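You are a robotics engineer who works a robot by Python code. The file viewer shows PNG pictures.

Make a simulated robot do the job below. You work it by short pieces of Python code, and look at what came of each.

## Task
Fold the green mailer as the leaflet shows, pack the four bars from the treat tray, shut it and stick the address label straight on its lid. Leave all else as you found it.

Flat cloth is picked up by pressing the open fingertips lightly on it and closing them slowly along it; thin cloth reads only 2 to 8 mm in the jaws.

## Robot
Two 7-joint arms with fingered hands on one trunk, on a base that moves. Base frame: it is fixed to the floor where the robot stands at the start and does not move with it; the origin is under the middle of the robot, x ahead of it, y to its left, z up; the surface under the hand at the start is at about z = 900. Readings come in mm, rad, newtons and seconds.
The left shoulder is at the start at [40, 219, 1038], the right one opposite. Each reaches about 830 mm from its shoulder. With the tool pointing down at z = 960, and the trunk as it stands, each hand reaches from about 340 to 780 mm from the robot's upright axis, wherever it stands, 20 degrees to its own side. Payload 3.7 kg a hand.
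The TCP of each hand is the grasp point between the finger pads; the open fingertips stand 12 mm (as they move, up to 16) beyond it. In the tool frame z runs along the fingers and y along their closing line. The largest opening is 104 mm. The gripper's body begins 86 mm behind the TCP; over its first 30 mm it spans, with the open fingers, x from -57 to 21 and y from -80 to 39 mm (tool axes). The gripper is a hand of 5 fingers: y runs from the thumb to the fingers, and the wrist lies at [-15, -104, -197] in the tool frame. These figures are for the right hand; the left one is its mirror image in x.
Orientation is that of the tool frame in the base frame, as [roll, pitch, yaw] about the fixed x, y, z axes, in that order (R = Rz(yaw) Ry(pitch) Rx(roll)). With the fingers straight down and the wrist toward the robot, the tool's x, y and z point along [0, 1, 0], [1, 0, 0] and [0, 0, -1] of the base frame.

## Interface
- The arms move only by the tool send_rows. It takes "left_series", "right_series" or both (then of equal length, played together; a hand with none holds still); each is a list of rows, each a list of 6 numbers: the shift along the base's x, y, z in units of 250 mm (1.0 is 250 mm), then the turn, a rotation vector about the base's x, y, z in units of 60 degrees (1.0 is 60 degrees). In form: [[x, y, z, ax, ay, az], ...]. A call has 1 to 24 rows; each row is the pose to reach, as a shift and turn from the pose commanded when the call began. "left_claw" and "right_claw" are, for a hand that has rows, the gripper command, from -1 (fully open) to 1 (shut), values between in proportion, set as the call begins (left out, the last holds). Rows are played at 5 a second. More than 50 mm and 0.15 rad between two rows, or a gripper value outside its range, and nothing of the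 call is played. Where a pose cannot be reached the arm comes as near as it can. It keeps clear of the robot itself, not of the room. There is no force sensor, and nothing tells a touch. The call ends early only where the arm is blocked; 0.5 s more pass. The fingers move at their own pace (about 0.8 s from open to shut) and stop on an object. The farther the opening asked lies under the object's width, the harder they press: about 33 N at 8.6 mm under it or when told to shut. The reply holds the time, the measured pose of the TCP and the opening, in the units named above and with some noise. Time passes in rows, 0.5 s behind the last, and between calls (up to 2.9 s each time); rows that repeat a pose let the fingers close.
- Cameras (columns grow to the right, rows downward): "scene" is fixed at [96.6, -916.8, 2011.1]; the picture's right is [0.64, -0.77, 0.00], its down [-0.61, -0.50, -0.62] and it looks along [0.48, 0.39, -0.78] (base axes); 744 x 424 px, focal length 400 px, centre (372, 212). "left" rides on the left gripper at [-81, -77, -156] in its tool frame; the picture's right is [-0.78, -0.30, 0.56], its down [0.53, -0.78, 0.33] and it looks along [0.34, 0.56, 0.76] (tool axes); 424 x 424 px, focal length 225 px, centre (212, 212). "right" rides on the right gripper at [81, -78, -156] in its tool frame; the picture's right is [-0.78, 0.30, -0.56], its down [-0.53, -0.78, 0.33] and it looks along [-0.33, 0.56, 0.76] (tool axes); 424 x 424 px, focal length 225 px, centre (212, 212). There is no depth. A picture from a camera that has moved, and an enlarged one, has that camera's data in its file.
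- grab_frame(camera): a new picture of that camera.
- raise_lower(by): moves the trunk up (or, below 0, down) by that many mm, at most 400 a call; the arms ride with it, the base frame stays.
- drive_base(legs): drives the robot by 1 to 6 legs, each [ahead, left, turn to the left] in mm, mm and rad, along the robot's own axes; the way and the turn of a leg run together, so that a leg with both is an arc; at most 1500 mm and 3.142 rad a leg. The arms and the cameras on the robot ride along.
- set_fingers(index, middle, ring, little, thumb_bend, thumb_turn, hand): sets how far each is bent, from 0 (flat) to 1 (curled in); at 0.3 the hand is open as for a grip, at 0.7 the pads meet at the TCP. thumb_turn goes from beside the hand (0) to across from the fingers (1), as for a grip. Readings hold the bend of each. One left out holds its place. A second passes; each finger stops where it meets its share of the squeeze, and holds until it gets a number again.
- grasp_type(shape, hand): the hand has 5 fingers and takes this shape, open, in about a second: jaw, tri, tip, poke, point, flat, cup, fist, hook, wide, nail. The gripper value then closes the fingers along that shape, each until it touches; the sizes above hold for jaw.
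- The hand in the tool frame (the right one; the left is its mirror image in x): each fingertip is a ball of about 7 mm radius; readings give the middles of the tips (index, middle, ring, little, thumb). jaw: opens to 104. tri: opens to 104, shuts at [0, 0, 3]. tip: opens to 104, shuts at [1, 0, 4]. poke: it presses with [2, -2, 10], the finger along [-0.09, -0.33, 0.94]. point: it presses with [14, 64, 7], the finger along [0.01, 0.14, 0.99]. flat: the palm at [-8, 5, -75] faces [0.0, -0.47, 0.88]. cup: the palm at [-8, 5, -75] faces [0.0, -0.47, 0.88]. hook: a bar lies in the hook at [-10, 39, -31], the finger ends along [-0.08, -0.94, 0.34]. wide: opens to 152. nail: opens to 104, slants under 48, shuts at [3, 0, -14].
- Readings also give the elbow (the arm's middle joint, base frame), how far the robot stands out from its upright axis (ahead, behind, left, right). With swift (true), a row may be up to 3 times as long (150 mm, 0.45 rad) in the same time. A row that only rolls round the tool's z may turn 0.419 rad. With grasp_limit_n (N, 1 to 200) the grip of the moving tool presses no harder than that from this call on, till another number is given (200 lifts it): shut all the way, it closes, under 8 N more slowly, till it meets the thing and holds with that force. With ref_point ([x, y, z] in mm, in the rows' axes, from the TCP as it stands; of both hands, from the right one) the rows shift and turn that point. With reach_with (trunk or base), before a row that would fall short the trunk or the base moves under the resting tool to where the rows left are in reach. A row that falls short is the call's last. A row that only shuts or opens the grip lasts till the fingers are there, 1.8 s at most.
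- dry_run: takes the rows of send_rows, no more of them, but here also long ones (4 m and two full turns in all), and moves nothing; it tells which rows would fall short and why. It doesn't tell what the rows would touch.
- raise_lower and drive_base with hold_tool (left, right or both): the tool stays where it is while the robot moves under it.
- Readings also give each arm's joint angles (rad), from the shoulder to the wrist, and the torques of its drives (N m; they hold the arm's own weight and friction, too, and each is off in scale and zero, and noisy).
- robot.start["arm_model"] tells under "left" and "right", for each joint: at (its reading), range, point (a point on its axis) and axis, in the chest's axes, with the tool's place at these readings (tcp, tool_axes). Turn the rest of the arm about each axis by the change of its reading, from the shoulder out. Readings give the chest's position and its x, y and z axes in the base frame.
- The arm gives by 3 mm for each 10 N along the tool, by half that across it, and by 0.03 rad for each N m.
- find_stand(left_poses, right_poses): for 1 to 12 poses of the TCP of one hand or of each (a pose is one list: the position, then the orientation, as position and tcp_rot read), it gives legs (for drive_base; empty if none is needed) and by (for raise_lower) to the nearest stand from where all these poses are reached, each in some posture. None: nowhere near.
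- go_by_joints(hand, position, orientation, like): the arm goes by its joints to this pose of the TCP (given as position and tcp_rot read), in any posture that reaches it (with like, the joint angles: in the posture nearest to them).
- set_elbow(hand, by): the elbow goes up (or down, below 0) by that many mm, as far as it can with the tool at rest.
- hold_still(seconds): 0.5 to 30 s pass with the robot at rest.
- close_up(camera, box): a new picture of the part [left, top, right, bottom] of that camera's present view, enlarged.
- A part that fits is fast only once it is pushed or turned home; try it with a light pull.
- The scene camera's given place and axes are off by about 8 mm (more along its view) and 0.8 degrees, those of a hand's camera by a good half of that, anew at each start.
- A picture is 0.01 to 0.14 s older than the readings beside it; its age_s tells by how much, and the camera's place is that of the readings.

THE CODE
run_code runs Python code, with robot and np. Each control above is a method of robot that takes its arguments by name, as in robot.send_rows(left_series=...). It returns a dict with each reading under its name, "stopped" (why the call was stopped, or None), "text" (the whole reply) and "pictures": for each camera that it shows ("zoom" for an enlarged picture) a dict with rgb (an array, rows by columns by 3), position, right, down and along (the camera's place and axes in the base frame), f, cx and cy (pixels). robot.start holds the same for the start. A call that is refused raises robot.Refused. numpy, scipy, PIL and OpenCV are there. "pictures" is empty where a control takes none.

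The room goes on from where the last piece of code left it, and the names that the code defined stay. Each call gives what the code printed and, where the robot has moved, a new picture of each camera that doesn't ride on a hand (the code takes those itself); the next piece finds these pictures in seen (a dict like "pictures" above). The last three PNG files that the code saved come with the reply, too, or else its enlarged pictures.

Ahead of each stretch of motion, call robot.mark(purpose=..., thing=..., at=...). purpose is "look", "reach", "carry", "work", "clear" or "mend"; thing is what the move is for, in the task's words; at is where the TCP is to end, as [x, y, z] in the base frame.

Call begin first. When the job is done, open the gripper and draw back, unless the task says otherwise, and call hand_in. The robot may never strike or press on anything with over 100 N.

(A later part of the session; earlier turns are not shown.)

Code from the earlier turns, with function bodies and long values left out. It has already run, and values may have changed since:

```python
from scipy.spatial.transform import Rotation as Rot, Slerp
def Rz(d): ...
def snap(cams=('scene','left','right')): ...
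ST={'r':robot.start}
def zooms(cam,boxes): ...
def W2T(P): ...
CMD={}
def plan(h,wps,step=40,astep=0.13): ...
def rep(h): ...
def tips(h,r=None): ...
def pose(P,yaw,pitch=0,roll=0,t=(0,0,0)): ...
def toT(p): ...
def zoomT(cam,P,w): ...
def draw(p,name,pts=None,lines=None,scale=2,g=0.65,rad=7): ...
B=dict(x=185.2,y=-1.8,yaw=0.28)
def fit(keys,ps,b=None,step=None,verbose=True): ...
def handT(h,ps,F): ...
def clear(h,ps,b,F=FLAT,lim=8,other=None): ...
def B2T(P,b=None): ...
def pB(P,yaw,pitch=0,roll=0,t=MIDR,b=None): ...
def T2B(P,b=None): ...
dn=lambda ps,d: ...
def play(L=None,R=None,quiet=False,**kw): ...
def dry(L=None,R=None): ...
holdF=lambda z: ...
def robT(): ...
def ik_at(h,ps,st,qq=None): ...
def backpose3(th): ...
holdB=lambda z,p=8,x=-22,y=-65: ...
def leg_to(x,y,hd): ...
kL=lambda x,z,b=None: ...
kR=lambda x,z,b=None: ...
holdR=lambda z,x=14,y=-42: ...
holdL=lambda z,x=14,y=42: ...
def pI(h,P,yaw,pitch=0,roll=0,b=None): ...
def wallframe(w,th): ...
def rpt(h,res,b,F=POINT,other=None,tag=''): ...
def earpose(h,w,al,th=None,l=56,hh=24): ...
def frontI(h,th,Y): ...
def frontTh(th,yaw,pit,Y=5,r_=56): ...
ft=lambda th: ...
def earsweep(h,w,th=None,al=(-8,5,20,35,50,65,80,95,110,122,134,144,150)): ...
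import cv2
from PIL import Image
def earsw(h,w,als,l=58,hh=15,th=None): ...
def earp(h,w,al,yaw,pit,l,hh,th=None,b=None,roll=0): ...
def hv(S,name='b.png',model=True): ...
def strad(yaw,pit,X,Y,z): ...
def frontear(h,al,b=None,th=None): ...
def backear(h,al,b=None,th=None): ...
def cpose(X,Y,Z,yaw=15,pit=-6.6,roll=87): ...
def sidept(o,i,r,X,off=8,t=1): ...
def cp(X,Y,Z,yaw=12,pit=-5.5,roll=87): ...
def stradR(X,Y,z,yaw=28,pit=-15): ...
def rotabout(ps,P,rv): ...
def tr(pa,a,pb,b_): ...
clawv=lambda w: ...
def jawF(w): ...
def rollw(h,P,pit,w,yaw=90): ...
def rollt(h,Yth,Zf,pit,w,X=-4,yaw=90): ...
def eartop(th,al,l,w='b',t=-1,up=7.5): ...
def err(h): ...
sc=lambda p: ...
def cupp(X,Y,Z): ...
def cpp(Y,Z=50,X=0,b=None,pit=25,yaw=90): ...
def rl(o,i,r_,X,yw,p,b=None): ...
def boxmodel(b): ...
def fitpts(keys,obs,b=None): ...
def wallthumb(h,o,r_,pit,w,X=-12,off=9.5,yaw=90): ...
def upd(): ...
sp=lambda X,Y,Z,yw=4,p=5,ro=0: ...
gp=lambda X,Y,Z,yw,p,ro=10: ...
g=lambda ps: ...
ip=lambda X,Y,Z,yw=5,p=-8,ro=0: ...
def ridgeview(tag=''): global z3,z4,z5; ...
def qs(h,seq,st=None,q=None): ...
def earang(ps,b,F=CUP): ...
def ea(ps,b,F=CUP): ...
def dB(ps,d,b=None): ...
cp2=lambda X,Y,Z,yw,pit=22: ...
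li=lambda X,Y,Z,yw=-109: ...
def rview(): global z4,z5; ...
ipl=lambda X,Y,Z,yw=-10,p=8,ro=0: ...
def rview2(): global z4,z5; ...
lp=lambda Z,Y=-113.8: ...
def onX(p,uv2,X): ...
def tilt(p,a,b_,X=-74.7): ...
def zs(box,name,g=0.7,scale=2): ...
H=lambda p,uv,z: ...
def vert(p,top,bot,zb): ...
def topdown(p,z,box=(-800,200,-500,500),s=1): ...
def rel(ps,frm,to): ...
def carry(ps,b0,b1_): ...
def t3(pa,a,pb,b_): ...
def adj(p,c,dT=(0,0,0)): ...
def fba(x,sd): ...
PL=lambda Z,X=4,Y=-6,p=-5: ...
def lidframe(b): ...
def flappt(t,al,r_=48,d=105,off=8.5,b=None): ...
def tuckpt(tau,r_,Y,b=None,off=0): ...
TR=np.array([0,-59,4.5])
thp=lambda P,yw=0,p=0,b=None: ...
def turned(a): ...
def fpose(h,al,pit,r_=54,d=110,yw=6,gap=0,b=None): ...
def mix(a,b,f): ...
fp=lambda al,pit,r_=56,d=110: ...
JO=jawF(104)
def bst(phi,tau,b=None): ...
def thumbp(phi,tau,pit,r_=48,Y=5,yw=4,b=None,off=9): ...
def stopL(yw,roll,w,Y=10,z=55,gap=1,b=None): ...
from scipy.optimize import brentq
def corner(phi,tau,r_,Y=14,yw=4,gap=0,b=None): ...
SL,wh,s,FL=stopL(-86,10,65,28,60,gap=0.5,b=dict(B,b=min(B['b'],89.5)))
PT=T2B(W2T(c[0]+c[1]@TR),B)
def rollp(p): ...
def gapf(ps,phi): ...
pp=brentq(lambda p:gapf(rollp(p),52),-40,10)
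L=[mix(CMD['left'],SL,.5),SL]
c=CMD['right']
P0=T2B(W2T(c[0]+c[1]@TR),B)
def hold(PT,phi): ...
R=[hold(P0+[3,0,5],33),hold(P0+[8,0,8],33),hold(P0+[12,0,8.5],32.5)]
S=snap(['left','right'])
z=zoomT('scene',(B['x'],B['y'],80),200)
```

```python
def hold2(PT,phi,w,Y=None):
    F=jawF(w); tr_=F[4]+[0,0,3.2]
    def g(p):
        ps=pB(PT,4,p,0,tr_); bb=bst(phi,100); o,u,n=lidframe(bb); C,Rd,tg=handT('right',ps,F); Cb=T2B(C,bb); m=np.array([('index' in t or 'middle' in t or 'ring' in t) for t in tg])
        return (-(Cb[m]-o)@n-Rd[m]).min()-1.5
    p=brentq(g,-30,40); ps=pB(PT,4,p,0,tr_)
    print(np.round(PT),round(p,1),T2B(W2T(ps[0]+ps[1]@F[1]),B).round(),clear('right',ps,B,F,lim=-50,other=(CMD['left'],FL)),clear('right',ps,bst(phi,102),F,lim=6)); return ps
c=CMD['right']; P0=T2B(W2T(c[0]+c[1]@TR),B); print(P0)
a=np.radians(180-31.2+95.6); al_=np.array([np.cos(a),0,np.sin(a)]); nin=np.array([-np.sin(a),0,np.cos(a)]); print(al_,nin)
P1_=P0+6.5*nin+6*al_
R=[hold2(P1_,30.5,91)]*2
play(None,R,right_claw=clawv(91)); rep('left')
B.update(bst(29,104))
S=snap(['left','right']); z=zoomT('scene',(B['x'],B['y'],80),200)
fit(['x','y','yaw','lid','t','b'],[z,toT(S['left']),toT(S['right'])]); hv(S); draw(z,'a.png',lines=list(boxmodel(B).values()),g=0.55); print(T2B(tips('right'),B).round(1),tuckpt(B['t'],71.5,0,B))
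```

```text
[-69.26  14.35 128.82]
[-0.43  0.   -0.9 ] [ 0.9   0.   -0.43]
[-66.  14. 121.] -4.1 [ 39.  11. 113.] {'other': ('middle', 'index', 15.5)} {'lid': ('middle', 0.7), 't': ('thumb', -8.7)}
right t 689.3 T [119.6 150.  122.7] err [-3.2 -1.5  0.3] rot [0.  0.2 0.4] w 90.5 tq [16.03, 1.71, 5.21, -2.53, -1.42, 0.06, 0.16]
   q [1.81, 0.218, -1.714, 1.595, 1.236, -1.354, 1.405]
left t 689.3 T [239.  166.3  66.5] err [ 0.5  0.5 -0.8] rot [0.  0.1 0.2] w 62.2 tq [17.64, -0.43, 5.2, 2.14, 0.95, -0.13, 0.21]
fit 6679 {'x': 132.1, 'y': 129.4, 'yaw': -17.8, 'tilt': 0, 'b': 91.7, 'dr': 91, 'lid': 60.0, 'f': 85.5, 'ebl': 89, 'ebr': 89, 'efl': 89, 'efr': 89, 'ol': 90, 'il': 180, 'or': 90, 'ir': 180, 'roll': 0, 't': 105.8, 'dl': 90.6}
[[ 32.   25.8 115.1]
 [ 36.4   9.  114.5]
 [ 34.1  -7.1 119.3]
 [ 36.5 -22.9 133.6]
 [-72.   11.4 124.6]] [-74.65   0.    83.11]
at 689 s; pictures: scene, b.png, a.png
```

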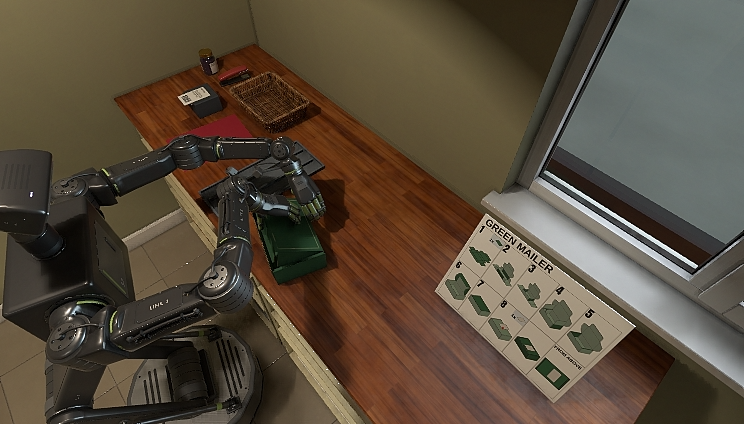

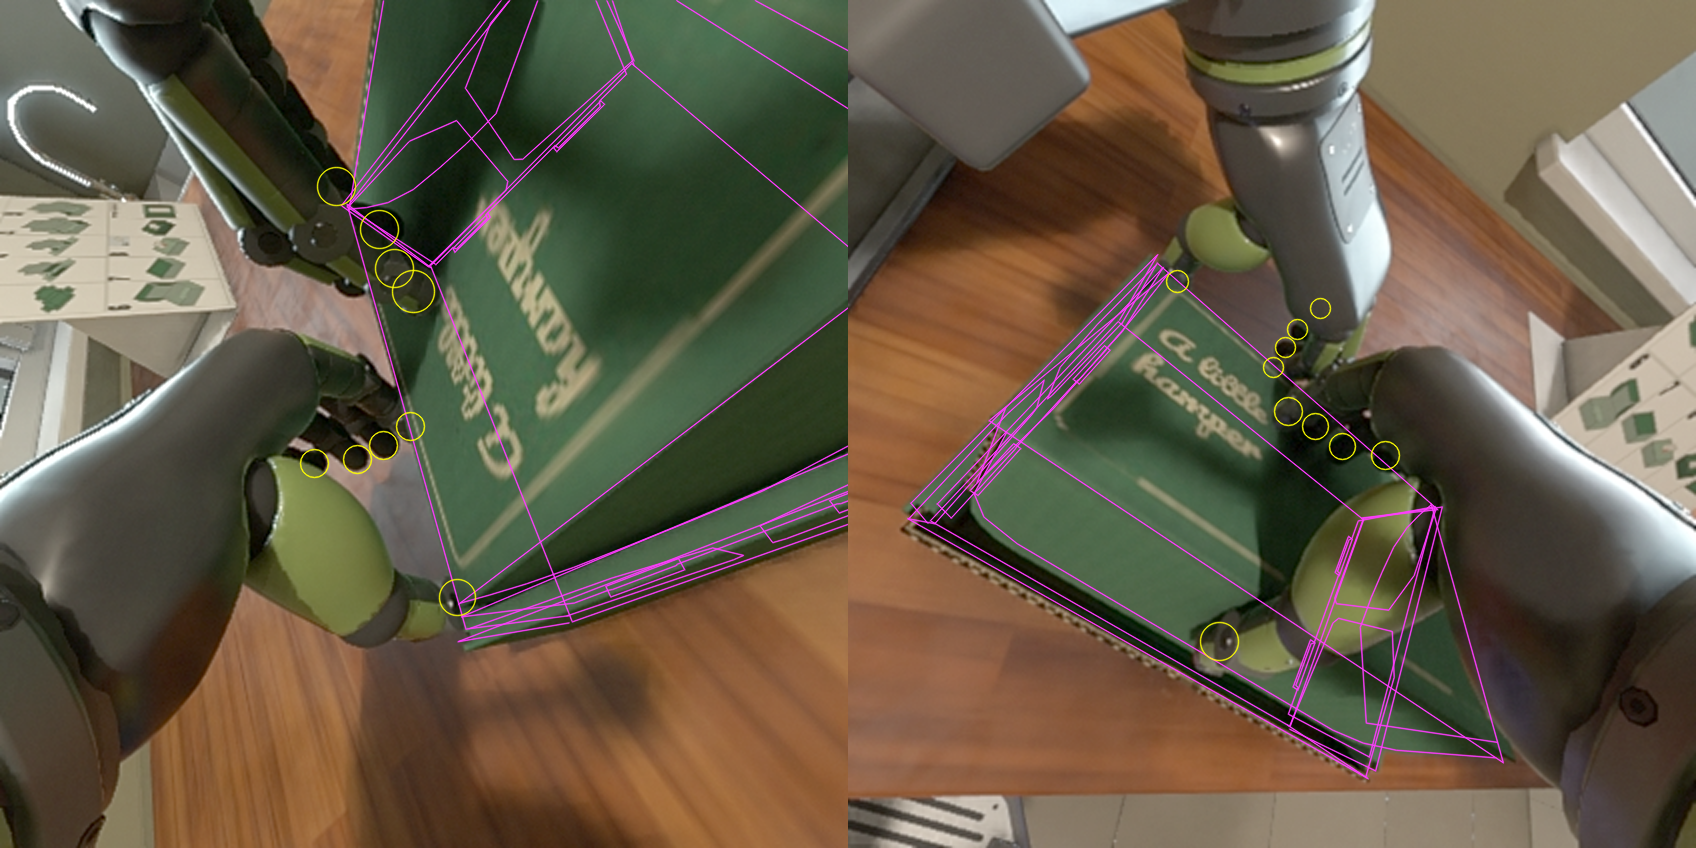

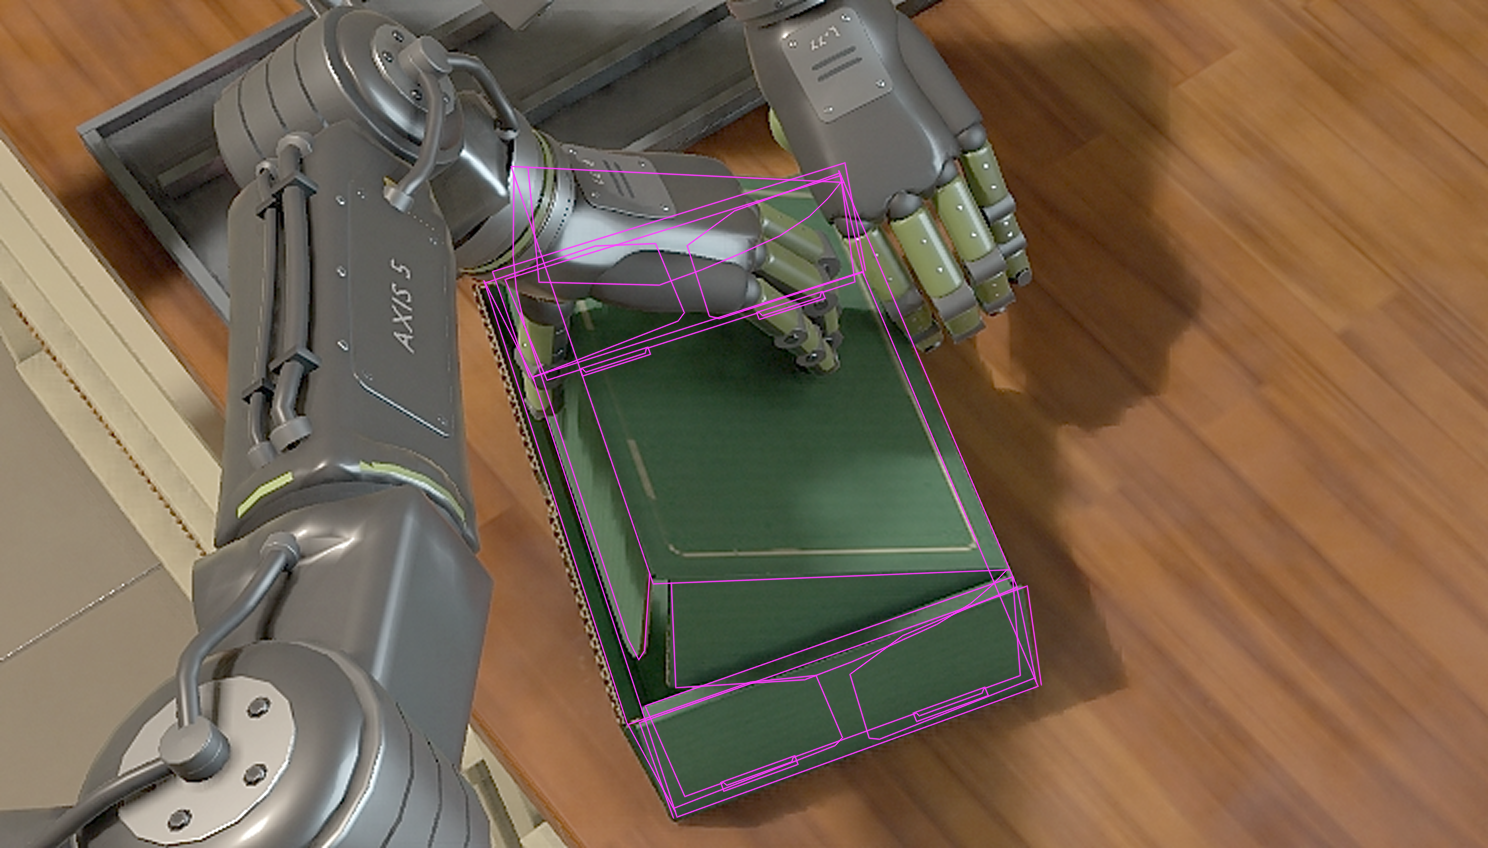

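```python
B.update(x=131,y=130,b=91)
c=CMD['right']; hp=B2T(lidframe(B)[0],B); ax=Rz(B['yaw'])@[0,-1,0]
R=[rotabout(c,hp,ax*a) for a in (4,8,10)]
F91=jawF(91)
for ps in R: print(T2B(W2T(ps[0]+ps[1]@F91[1]),B).round(),T2B(W2T(ps[0]+ps[1]@F91[4]),B).round(),clear('right',ps,bst(18,104),F91,lim=8,other=(CMD['left'],FL)))
robot.mark(purpose='work',thing='lid of the mailer (shut it, tuck inside)',at=R[-1][0].round().tolist())
play(None,R)
B.update(bst(18,104))
S=snap(['left','right']); z=zoomT('scene',(B['x'],B['y'],80),200)
fit(['x','y','yaw','lid','t','b'],[z,toT(S['left']),toT(S['right'])]); hv(S); draw(z,'a.png',g=0.55); print(T2B(tips('right'),B).round(1),tuckpt(B['t'],71.5,0,B))
```

```text
[ 36.  11. 110.] [-70.  14. 114.] {'lid': ('thumb', -5.5), 't': ('thumb', -8.3), 'other': ('middle', 'index', 18.6)}
[ 34.  11. 107.] [-72.  14. 103.] {'lid': ('thumb', 0.5), 't': ('thumb', -8.0), 'other': ('middle', 'index', 22.1)}
[ 33.  11. 105.] [-72.  14.  98.] {'lid': ('middle', 2.8), 't': ('thumb', -7.6), 'other': ('middle', 'index', 23.9)}
right t 690.6 T [113.8 153.4 105.6] err [-3.3  0.  -0.2] rot [ 0.2 -0.   0.2] w 91.1 tq [15.32, 1.45, 5.33, -2.41, -1.59, -0.11, 0.14]
   q [1.799, 0.227, -1.784, 1.759, 0.998, -1.358, 1.616]
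fit 7926 {'x': 131.5, 'y': 130.6, 'yaw': -17.7, 'tilt': 0, 'b': 90.5, 'dr': 91, 'lid': 71.1, 'f': 85.5, 'ebl': 89, 'ebr': 89, 'efl': 89, 'efr': 89, 'ol': 90, 'il': 180, 'or': 90, 'ir': 180, 'roll': 0, 't': 110.3, 'dl': 90.6}
[[ 26.9  26.2 105.9]
 [ 32.1  10.1 107.7]
 [ 28.2  -6.8 111.3]
 [ 27.9 -22.7 125.8]
 [-79.   12.2  98. ]] [-65.72   0.    57.04]
at 691 s; pictures: scene, b.png, a.png
```

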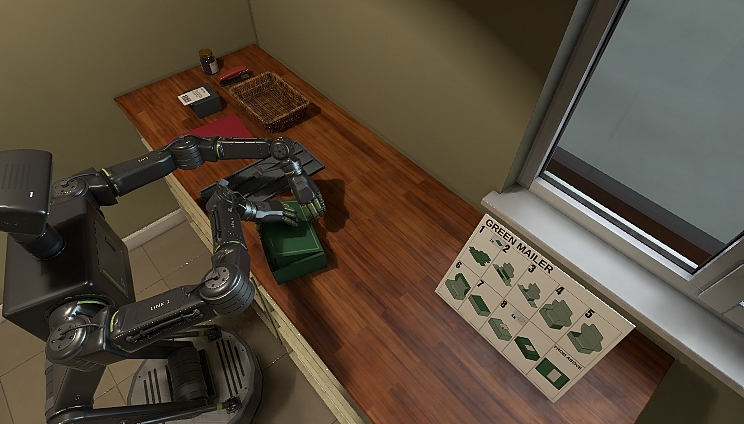

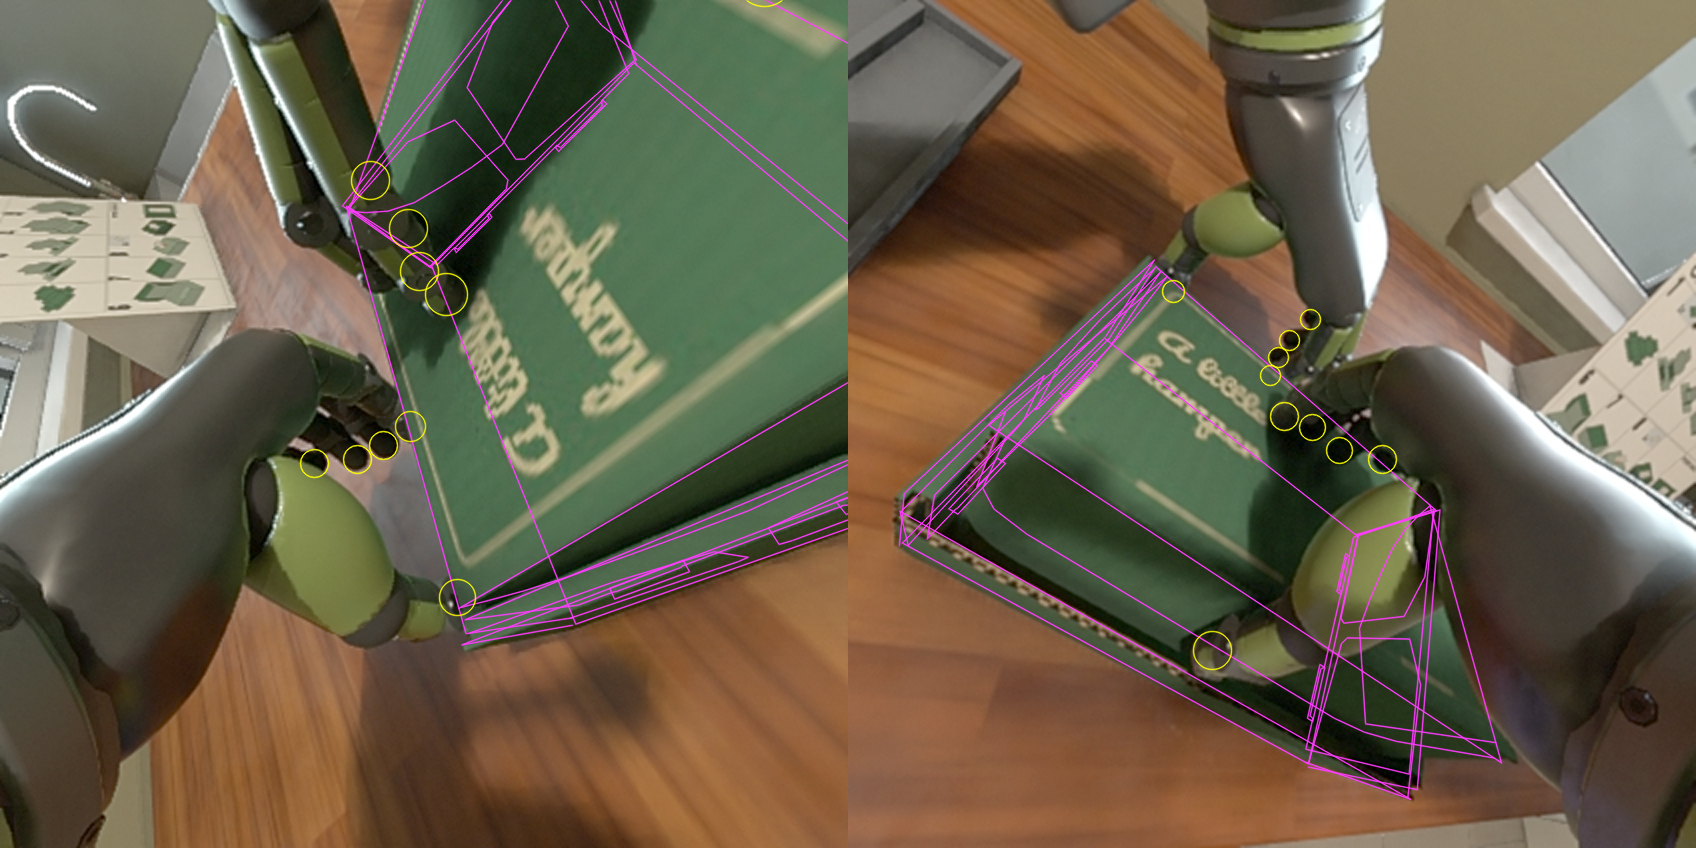

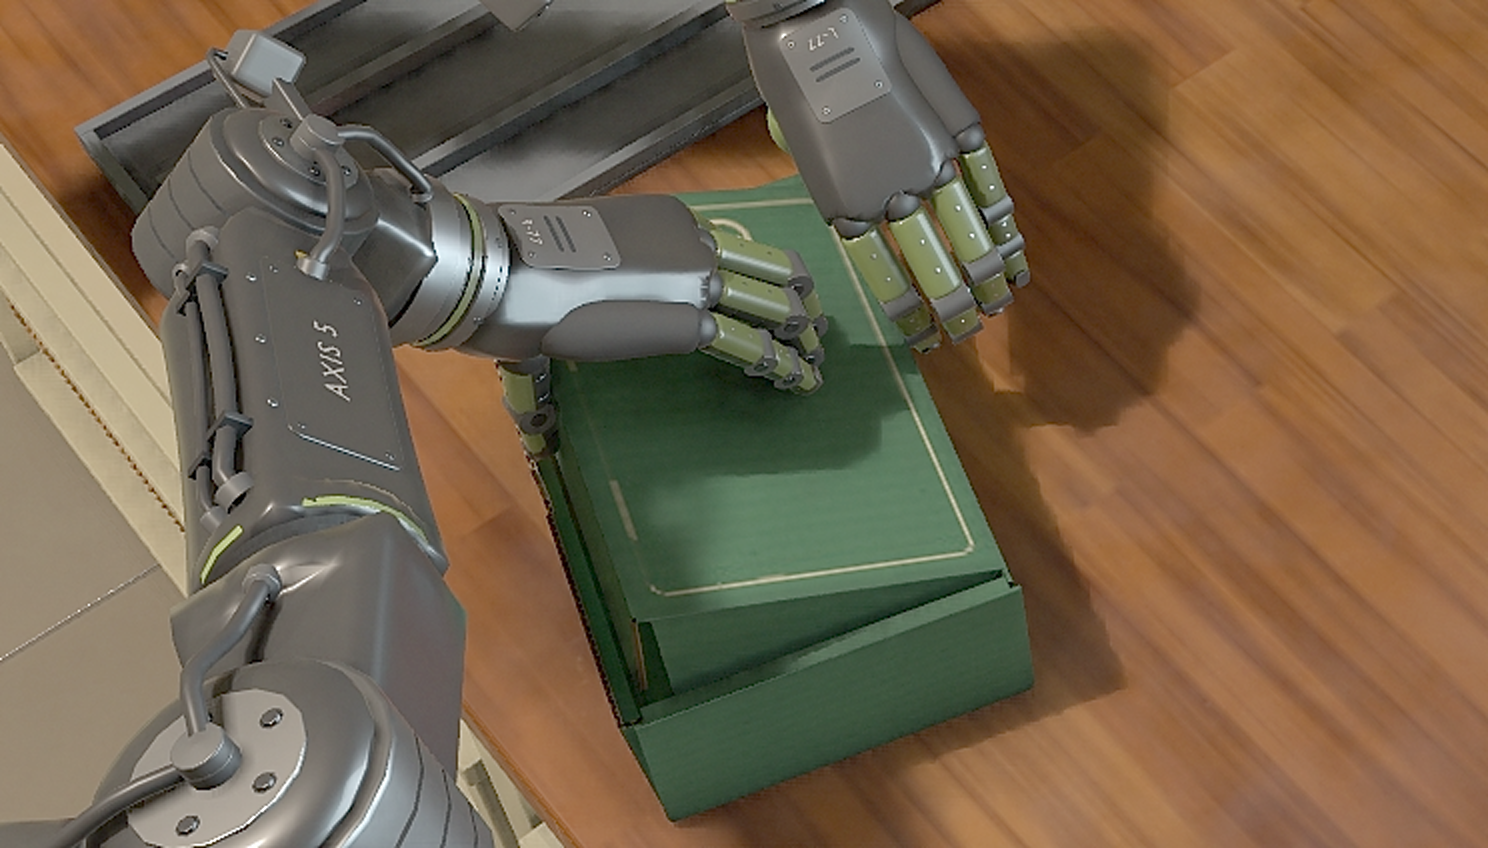

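```python
R=[pB(P,4,p,0,JO[1]) for P,p in [((30,11,106),5),((28,11,102),1),((25,11,96),-3),((23,11,90),-6),((22,11,85),-8),((22,11,82),-8)]]
for ps,phi in zip(R,(18,15,9,3,0,-1)): print(T2B(W2T(ps[0]+ps[1]@JO[4]),B).round(),clear('right',ps,bst(phi,92),JO,lim=8,other=(CMD['left'],FL)))
robot.mark(purpose='work',thing='lid of the mailer (press it home)',at=R[-1][0].round().tolist())
play(None,R,right_claw=-1)
B.update(bst(0,90))
S=snap(['left','right']); z=zoomT('scene',(B['x'],B['y'],60),200)
hv(S); draw(z,'a.png',g=0.55); print(T2B(tips('right'),B).round(1))
```

```text
[-88.  14.  99.] {'lid': ('middle', 2.2), 't': ('thumb', 2.4)}
[-91.  14. 103.] {'lid': ('middle', 0.6), 't': ('thumb', 6.8)}
[-93.  14. 105.] {'lid': ('middle', -0.1)}
[-95.  14. 106.] {'lid': ('middle', -0.5)}
[-95.  14. 105.] {'lid': ('middle', -2.6)}
[-95.  14. 102.] {'lid': ('middle', -4.6)}
right t 692.3 T [104.1 157.7  98.5] err [ 1.8 -1.1  3.8] rot [-0.2 -0.7 -0.1] w 96.7 tq [12.2, -0.43, 3.98, -0.04, 0.58, 0.05, 0.09]
   q [1.768, 0.216, -1.726, 1.628, 1.234, -1.361, 1.454]
[[ 21.9  26.5  88. ]
 [ 26.4  10.   87.4]
 [ 26.5  -5.2  90.1]
 [ 28.2 -22.3 110.3]
 [-92.7  13.6 103.9]]
at 694 s; pictures: scene, b.png, a.png
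```

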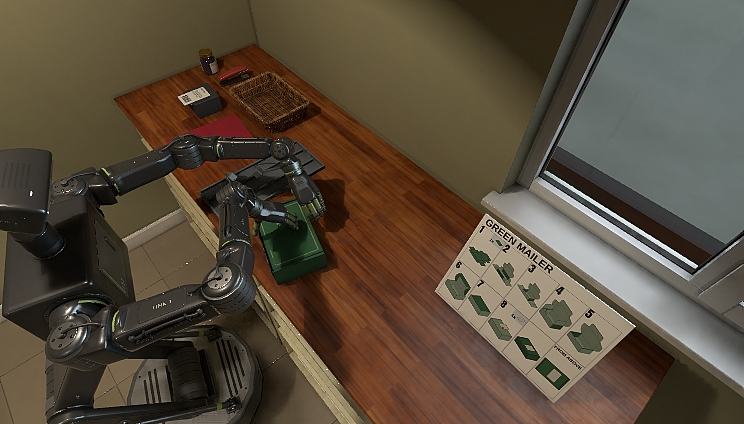

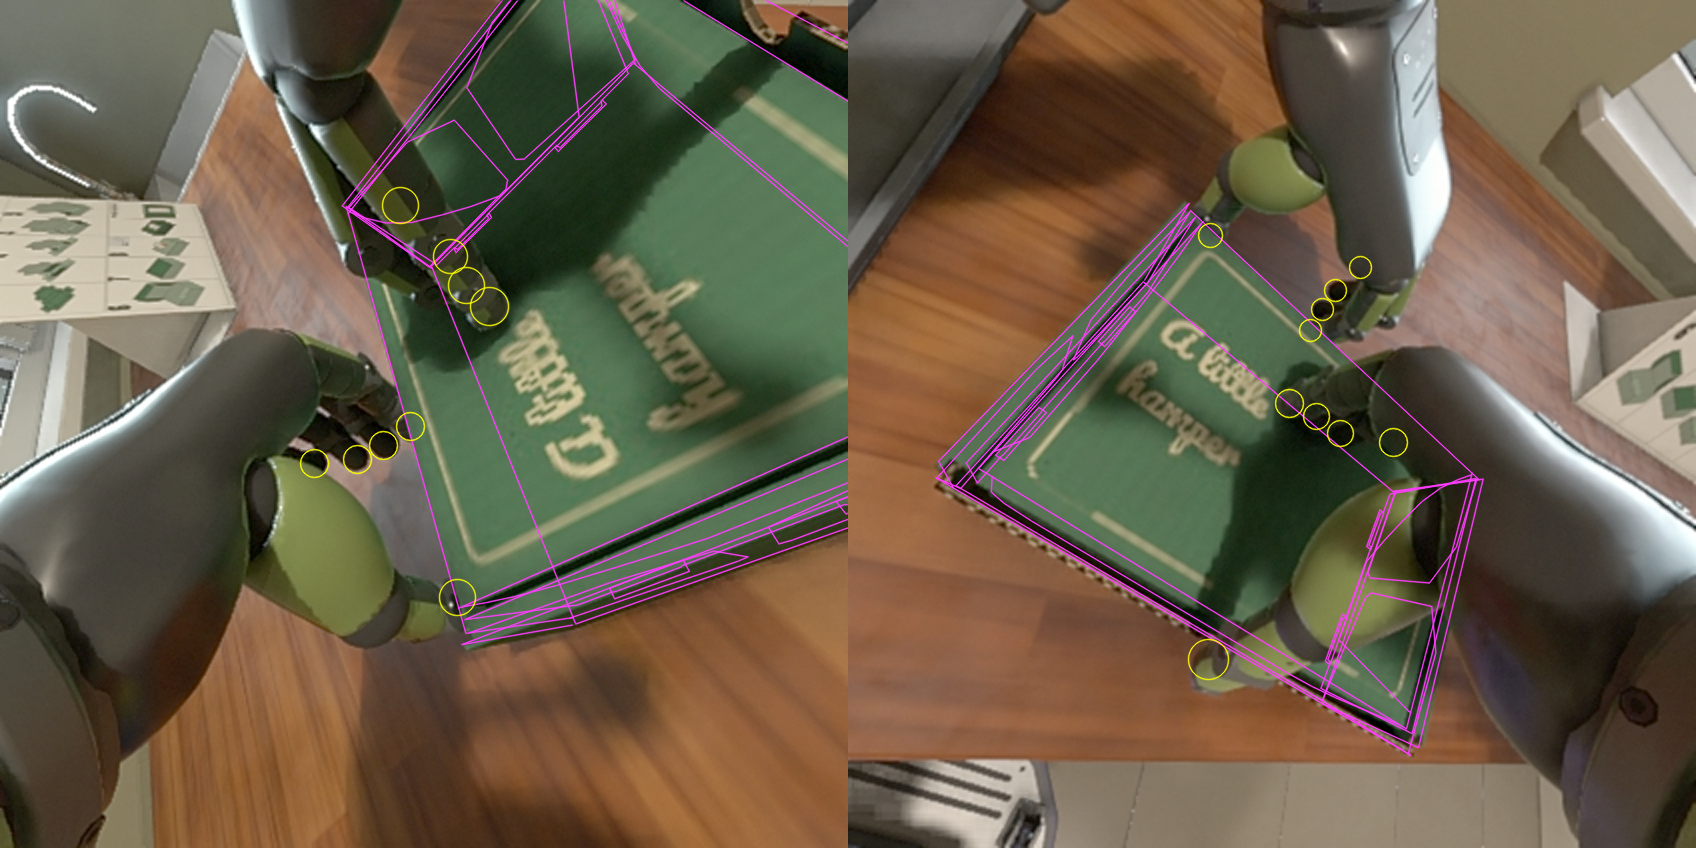

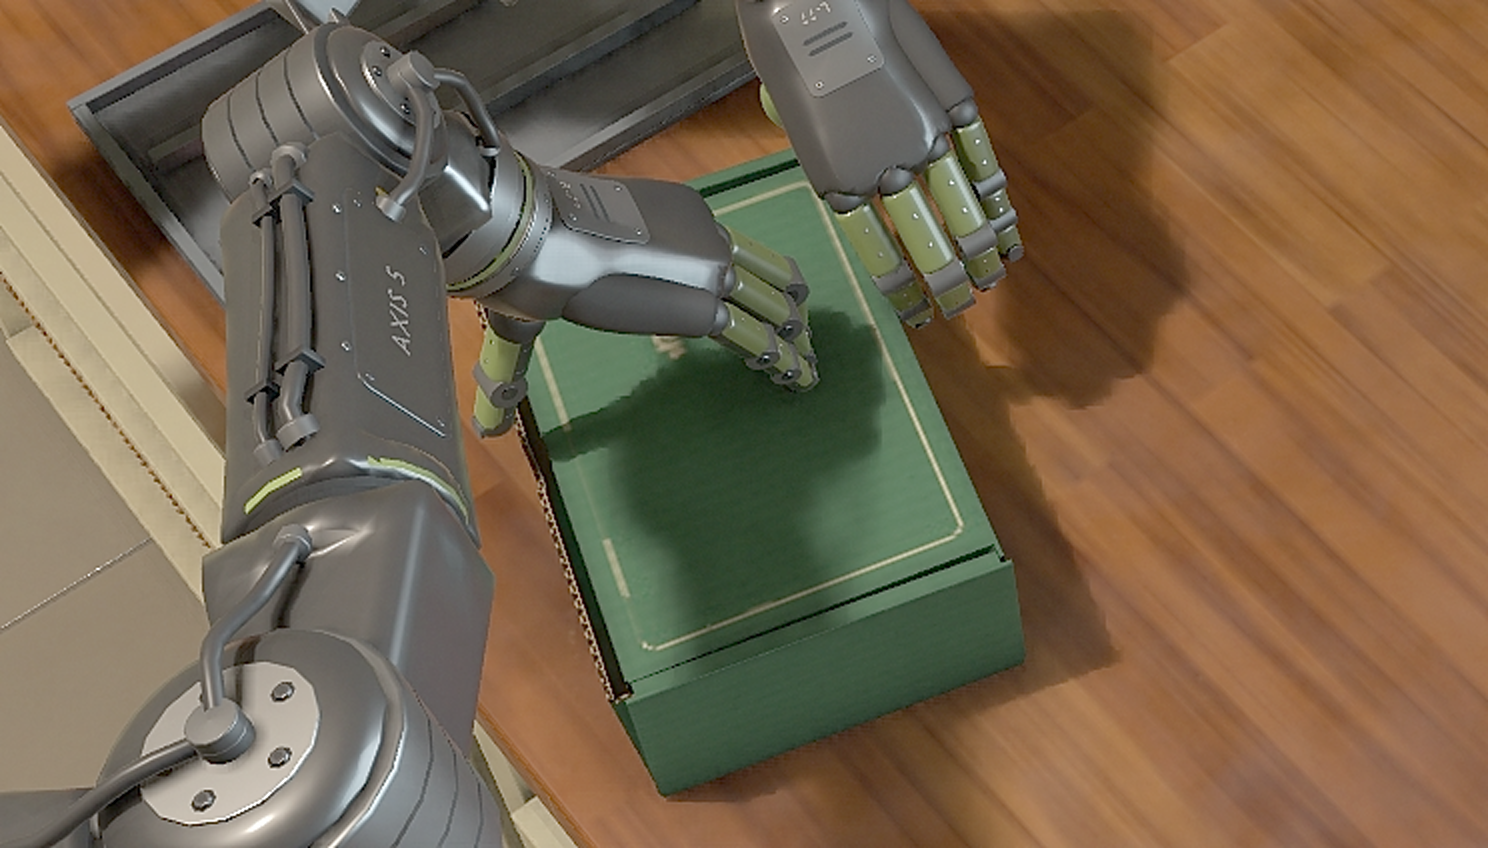

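```python
z1=zooms('scene',[[470,300,600,300+130*424/744*1.3]])[0] if False else None
r=robot.close_up(camera='scene',box=[470,290,650,393]); Image.fromarray(r['pictures']['zoom']['rgb']).resize((1488,848),Image.LANCZOS).save('a.png')
z2=zoomT('scene',(230,970,72),100); draw(z2,'b.png',scale=2,g=0.6)
z3=zoomT('scene',(230,900,40),260); draw(z3,'c.png',scale=2,g=0.6);
```

```text
at 699 s; pictures: a.png, b.png, c.png
```

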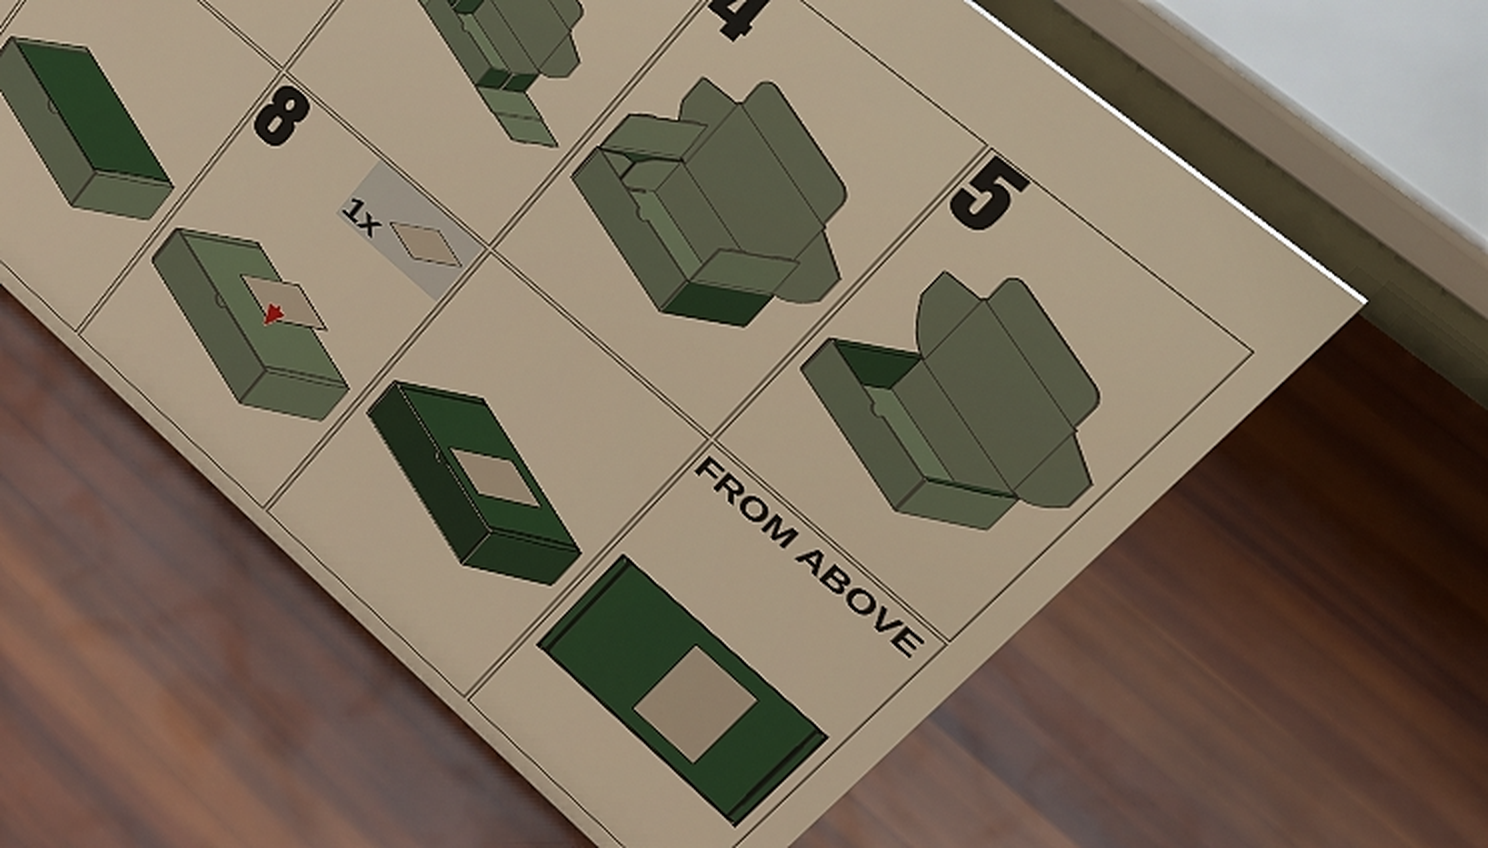

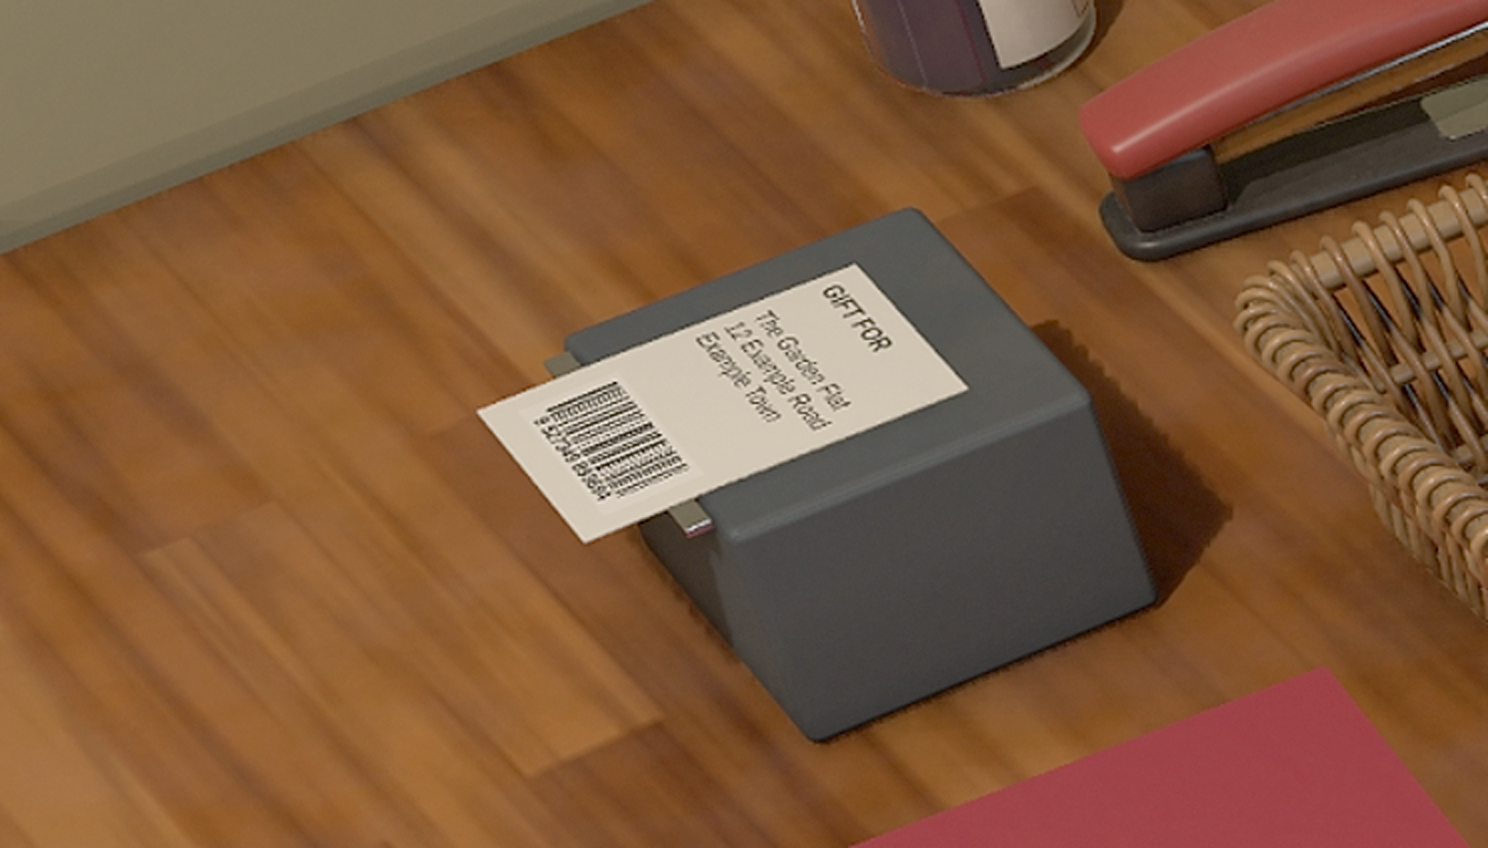

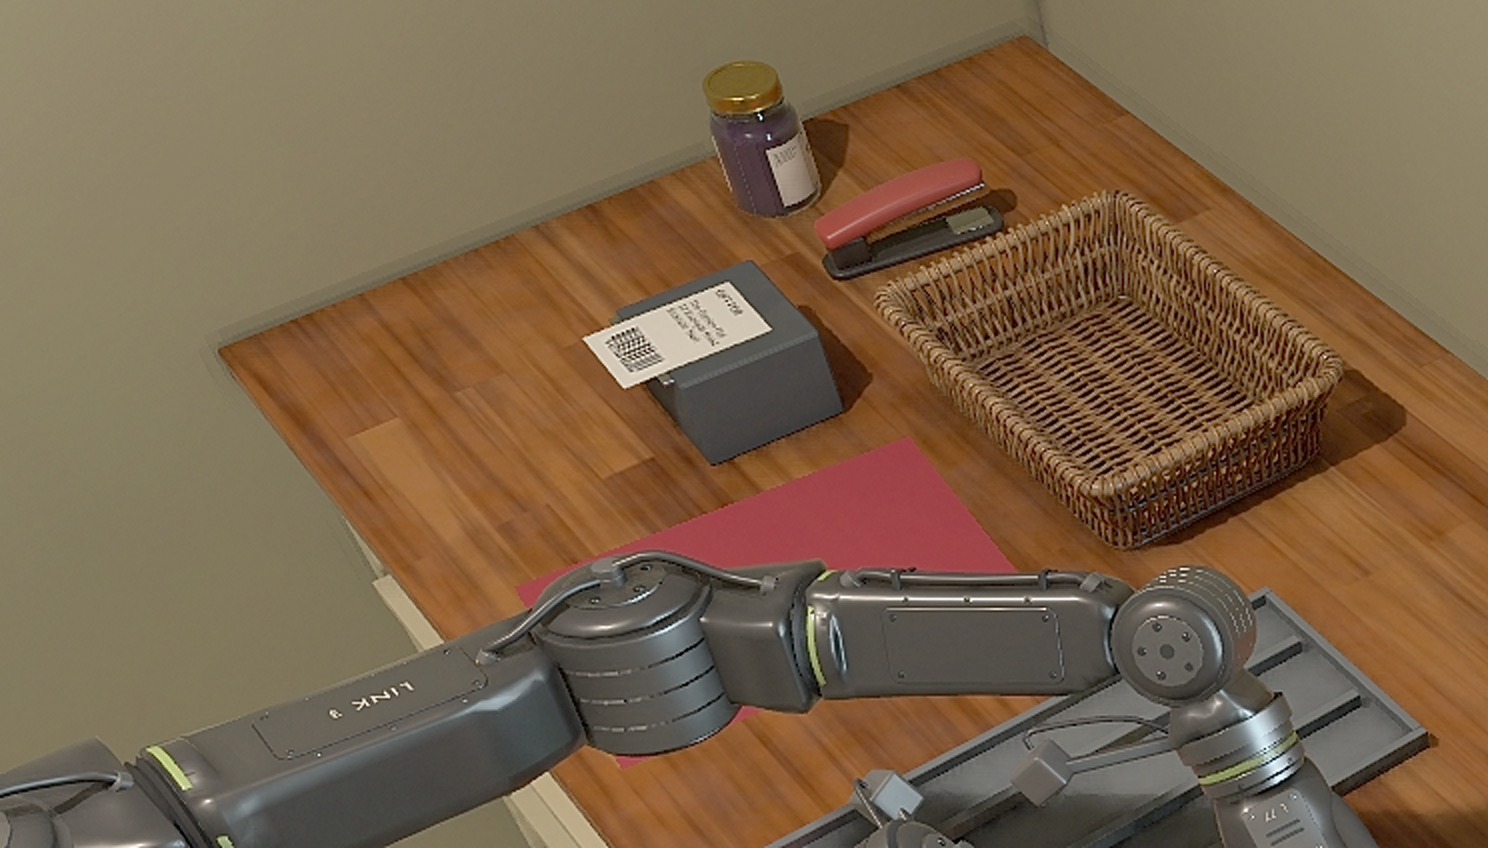

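```python
for zz in (72,76,80):
    print(zz,[H(z2,uv,zz)[:2].round(1).tolist() for uv in [(478,412),(854,263),(968,388),(585,543)]],[H(z2,uv,zz)[:2].round(1).tolist() for uv in [(545,361),(688,530),(712,521)]])
print([H(z2,uv,0)[:2].round(1).tolist() for uv in [(815,742),(1157,600),(640,540)]])
Hm=cv2.getPerspectiveTransform(np.float32([(625,555),(827,737),(736,826),(538,645)]),np.float32([(80.5,124.5),(80.5,-124.5),(-80.5,-124.5),(-80.5,124.5)]))
print(cv2.perspectiveTransform(np.float32([[(696,645),(757,703),(694,764),(633,708)]]),Hm).round(1))
```

```text
72 [[175.4, 1023.9], [289.5, 1021.3], [286.0, 944.8], [171.6, 948.1]] [[200.4, 1034.4], [195.9, 935.1], [202.8, 934.6]]
76 [[174.0, 1017.7], [287.7, 1015.1], [284.2, 938.9], [170.3, 942.2]] [[198.9, 1028.1], [194.5, 929.3], [201.4, 928.7]]
80 [[172.7, 1011.5], [285.9, 1008.9], [282.5, 933.0], [169.0, 936.3]] [[197.5, 1021.9], [193.1, 923.4], [199.9, 922.9]]
[[204.1, 925.3], [310.5, 920.7], [208.2, 1045.4]]
[[[ 56.   19.2]
  [ 53.3 -57.9]
  [-58.1 -56.9]
  [-57.7  19.7]]]
at 699 s; pictures: none, as the robot has not moved
```

```python
TPL=np.array([0,-1,3.5])
GLb=pose((184,976,77),-2.3,62,0,TPL); PREb=dn(GLb,(-95,0,60))
PLb=pB((-45,-19,104),0,70,0,TPL)
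st0=robT(); print(np.round(st0))
c=CMD['left']; q0=ST['r']['left_joint angles']
for st in [(-390,505,-15),(-390,555,-15),(-400,605,-15),(-410,555,0),(-420,505,10),(-420,605,-5)]:
    st=st+(st0[3],)
    P0_=rel(PREb,st,st0)
    up=dn(c,(15,40,90))
    path=plan('left',[up,P0_]); q=qs('left',path)
    qa=qs('left',[PREb,GLb],st,q[-1][0])
    print(st[:3],W2T(P0_[0]).round(),max(e for _,e in q),q[-1][0],qa[-1])
    carryp=dn(pose((130,976,170),-2.3,66,0,TPL),(0,0,0))
    for st2 in [st0[:3],(-430,150,-15)]:
        st2=tuple(st2)+(st0[3],); a=rel(carryp,st,st2)
        print('     ',np.round(st2[:3]),qs('left',[mix(a,PLb,f) for f in np.linspace(0,1,10)],st2,qa[-1][0])[-1])
```

```text
[-388.  256.  -15.  282.]
(-390, 505, -15) [ 88. 727. 140.] 0.2 [2.28, 2.53, -2.14, 2.0, 2.73, -0.18, -1.69] ([2.69, 2.44, -2.45, 1.67, 2.66, -0.22, -1.82], np.float64(0.0))
      [-388.  256.  -15.] ([1.32, 0.25, -2.08, 2.0, 2.47, 1.95, -1.26], np.float64(0.1))
      [-430  150  -15] ([1.44, 0.58, -2.25, 2.14, 2.39, 1.84, -1.08], np.float64(0.1))
(-390, 555, -15) [ 88. 677. 140.] 0.2 [1.12, 2.07, -1.89, 2.15, 1.77, 0.94, -0.33] ([1.17, 1.7, -1.95, 1.82, 1.87, 0.99, -0.33], np.float64(0.0))
      [-388.  256.  -15.] ([1.1, 0.34, -1.85, 2.0, 2.28, 1.78, -1.44], np.float64(0.1))
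      [-430  150  -15] ([1.14, 0.71, -1.9, 2.14, 2.22, 1.62, -1.27], np.float64(0.0))
(-400, 605, -15) [ 98. 627. 140.] 0.2 [2.37, 2.56, -2.36, 2.27, -0.19, -0.13, 1.08] ([2.78, 2.57, -2.57, 1.91, 1.19, -0.12, -0.49], np.float64(12.4))
      [-388.  256.  -15.] ([2.52, 2.57, -2.57, 2.51, 1.54, -0.32, -0.61], np.float64(291.3))
      [-430  150  -15] ([2.52, 2.57, -2.57, 2.51, 1.21, -0.26, -0.33], np.float64(214.7))
(-410, 555, 0) [200. 535. 140.] 0.1 [0.84, 1.65, -1.39, 2.03, 1.94, 0.78, -0.51] ([0.86, 1.3, -1.37, 1.62, 1.85, 0.7, -0.45], np.float64(0.0))
      [-388.  256.  -15.] ([0.77, 0.37, -1.51, 1.99, 2.08, 1.5, -1.63], np.float64(0.0))
      [-430  150  -15] ([0.77, 0.75, -1.47, 2.14, 2.09, 1.37, -1.44], np.float64(0.0))
(-420, 505, 10) [270. 469. 140.] 0.2 [0.11, 0.97, -0.07, 1.76, 2.44, -0.02, -1.45] ([0.44, 0.62, -0.16, 1.3, 2.32, -0.24, -1.65], np.float64(0.2))
      [-388.  256.  -15.] ([0.21, 0.16, -0.92, 2.0, 1.79, 0.92, -1.86], np.float64(0.1))
      [-430  150  -15] ([0.08, 0.41, -0.64, 2.14, 1.93, 0.72, -1.78], np.float64(0.0))
(-420, 605, -5) [175. 534. 140.] 0.2 [-0.42, 0.78, 0.42, 2.16, -0.19, -0.23, 1.05] ([-0.02, 0.68, 0.12, 1.75, -0.31, -0.08, 0.99], np.float64(0.0))
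      [-388.  256.  -15.] ([-0.2, -0.35, -0.46, 2.0, -1.73, -0.21, 1.24], np.float64(0.1))
      [-430  150  -15] ([-0.14, -0.06, -0.27, 2.14, -0.93, -0.21, 0.76], np.float64(0.0))
at 699 s; pictures: none, as the robot has not moved
```

```python
STA=(-450,570,-5,st0[3]); STB=(-480,200,-12,st0[3])
HOV=pB((45,-75,205),50,0,0,(0,0,0)); HOV0=rel(HOV,STB,st0); print(T2B(W2T(HOV0[0]),B).round(),W2T(rel(HOV,STB,STA)[0]).round())
c=CMD['right']; r1=dn(c,(0,0,14)); r2=dB(c,(0,-12,42))
R=[r1,r2]+[mix(r2,HOV0,f) for f in np.linspace(0,1,7)[1:]]
l0=CMD['left']; l1=dB(l0,(14,6,12)); l2=dB(l0,(20,30,42))
PRE0=rel(PREb,STA,st0); print(W2T(PRE0[0]).round(), np.degrees(Rot.from_matrix(PRE0[1]@l0[1].T).magnitude()))
L=[l1,l2]+[mix(l2,PRE0,f) for f in np.linspace(0,1,14)[1:]]
for i,l in enumerate(L[:9]): print(i,W2T(l[0]).round(),clear('left',l,B,FL,lim=15,other=(R[min(i,len(R)-1)],JO)))
dry(L,R)
```

```text
[117. -27. 205.] [196. 494. 205.]
[211. 563. 140.] 102.15100235636916
0 [254. 167.  79.] {'b': ('index', 13.9), 'ebl': ('thumb', 14.9), 'lid': ('index', 13.9), 'ol': ('thumb', 12.6)}
1 [267. 188. 109.] {}
2 [262. 217. 112.] {}
3 [258. 246. 114.] {}
4 [254. 275. 116.] {}
5 [249. 304. 119.] {}
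6 [245. 332. 121.] {}
7 [241. 361. 123.] {}
8 [237. 390. 126.] {}
every row is in reach
at 702 s; pictures: scene
```

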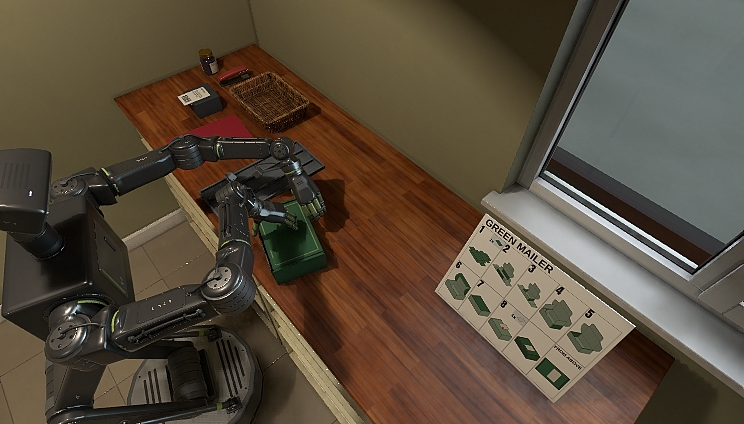

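```python
robot.mark(purpose='clear',thing='shut mailer',at=R[1][0].round().tolist())
play(L[:2],R[:2])
S=snap(['left','right']); z=zoomT('scene',(B['x'],B['y'],60),200)
hv(S); draw(z,'a.png',g=0.55);
```

```text
left t 703.5 T [266.9 190.  110.1] err [0.2 1.7 0.8] rot [0.  0.1 0.1] w 64.2 tq [18.81, -0.25, 4.2, 1.56, 0.75, 0.38, 0.08]
   q [1.539, 0.297, -1.325, 0.675, 1.915, -1.312, -1.283]
right t 703.5 T [ 98.5 146.4 137.8] err [-0.1 -1.   1.1] rot [0.  0.1 0. ] w 96.7 tq [16.61, 0.22, 6.56, -1.27, -0.64, 0.08, 0.05]
   q [1.822, 0.253, -1.665, 1.634, 1.314, -1.419, 1.393]
at 706 s; pictures: scene, b.png, a.png
```

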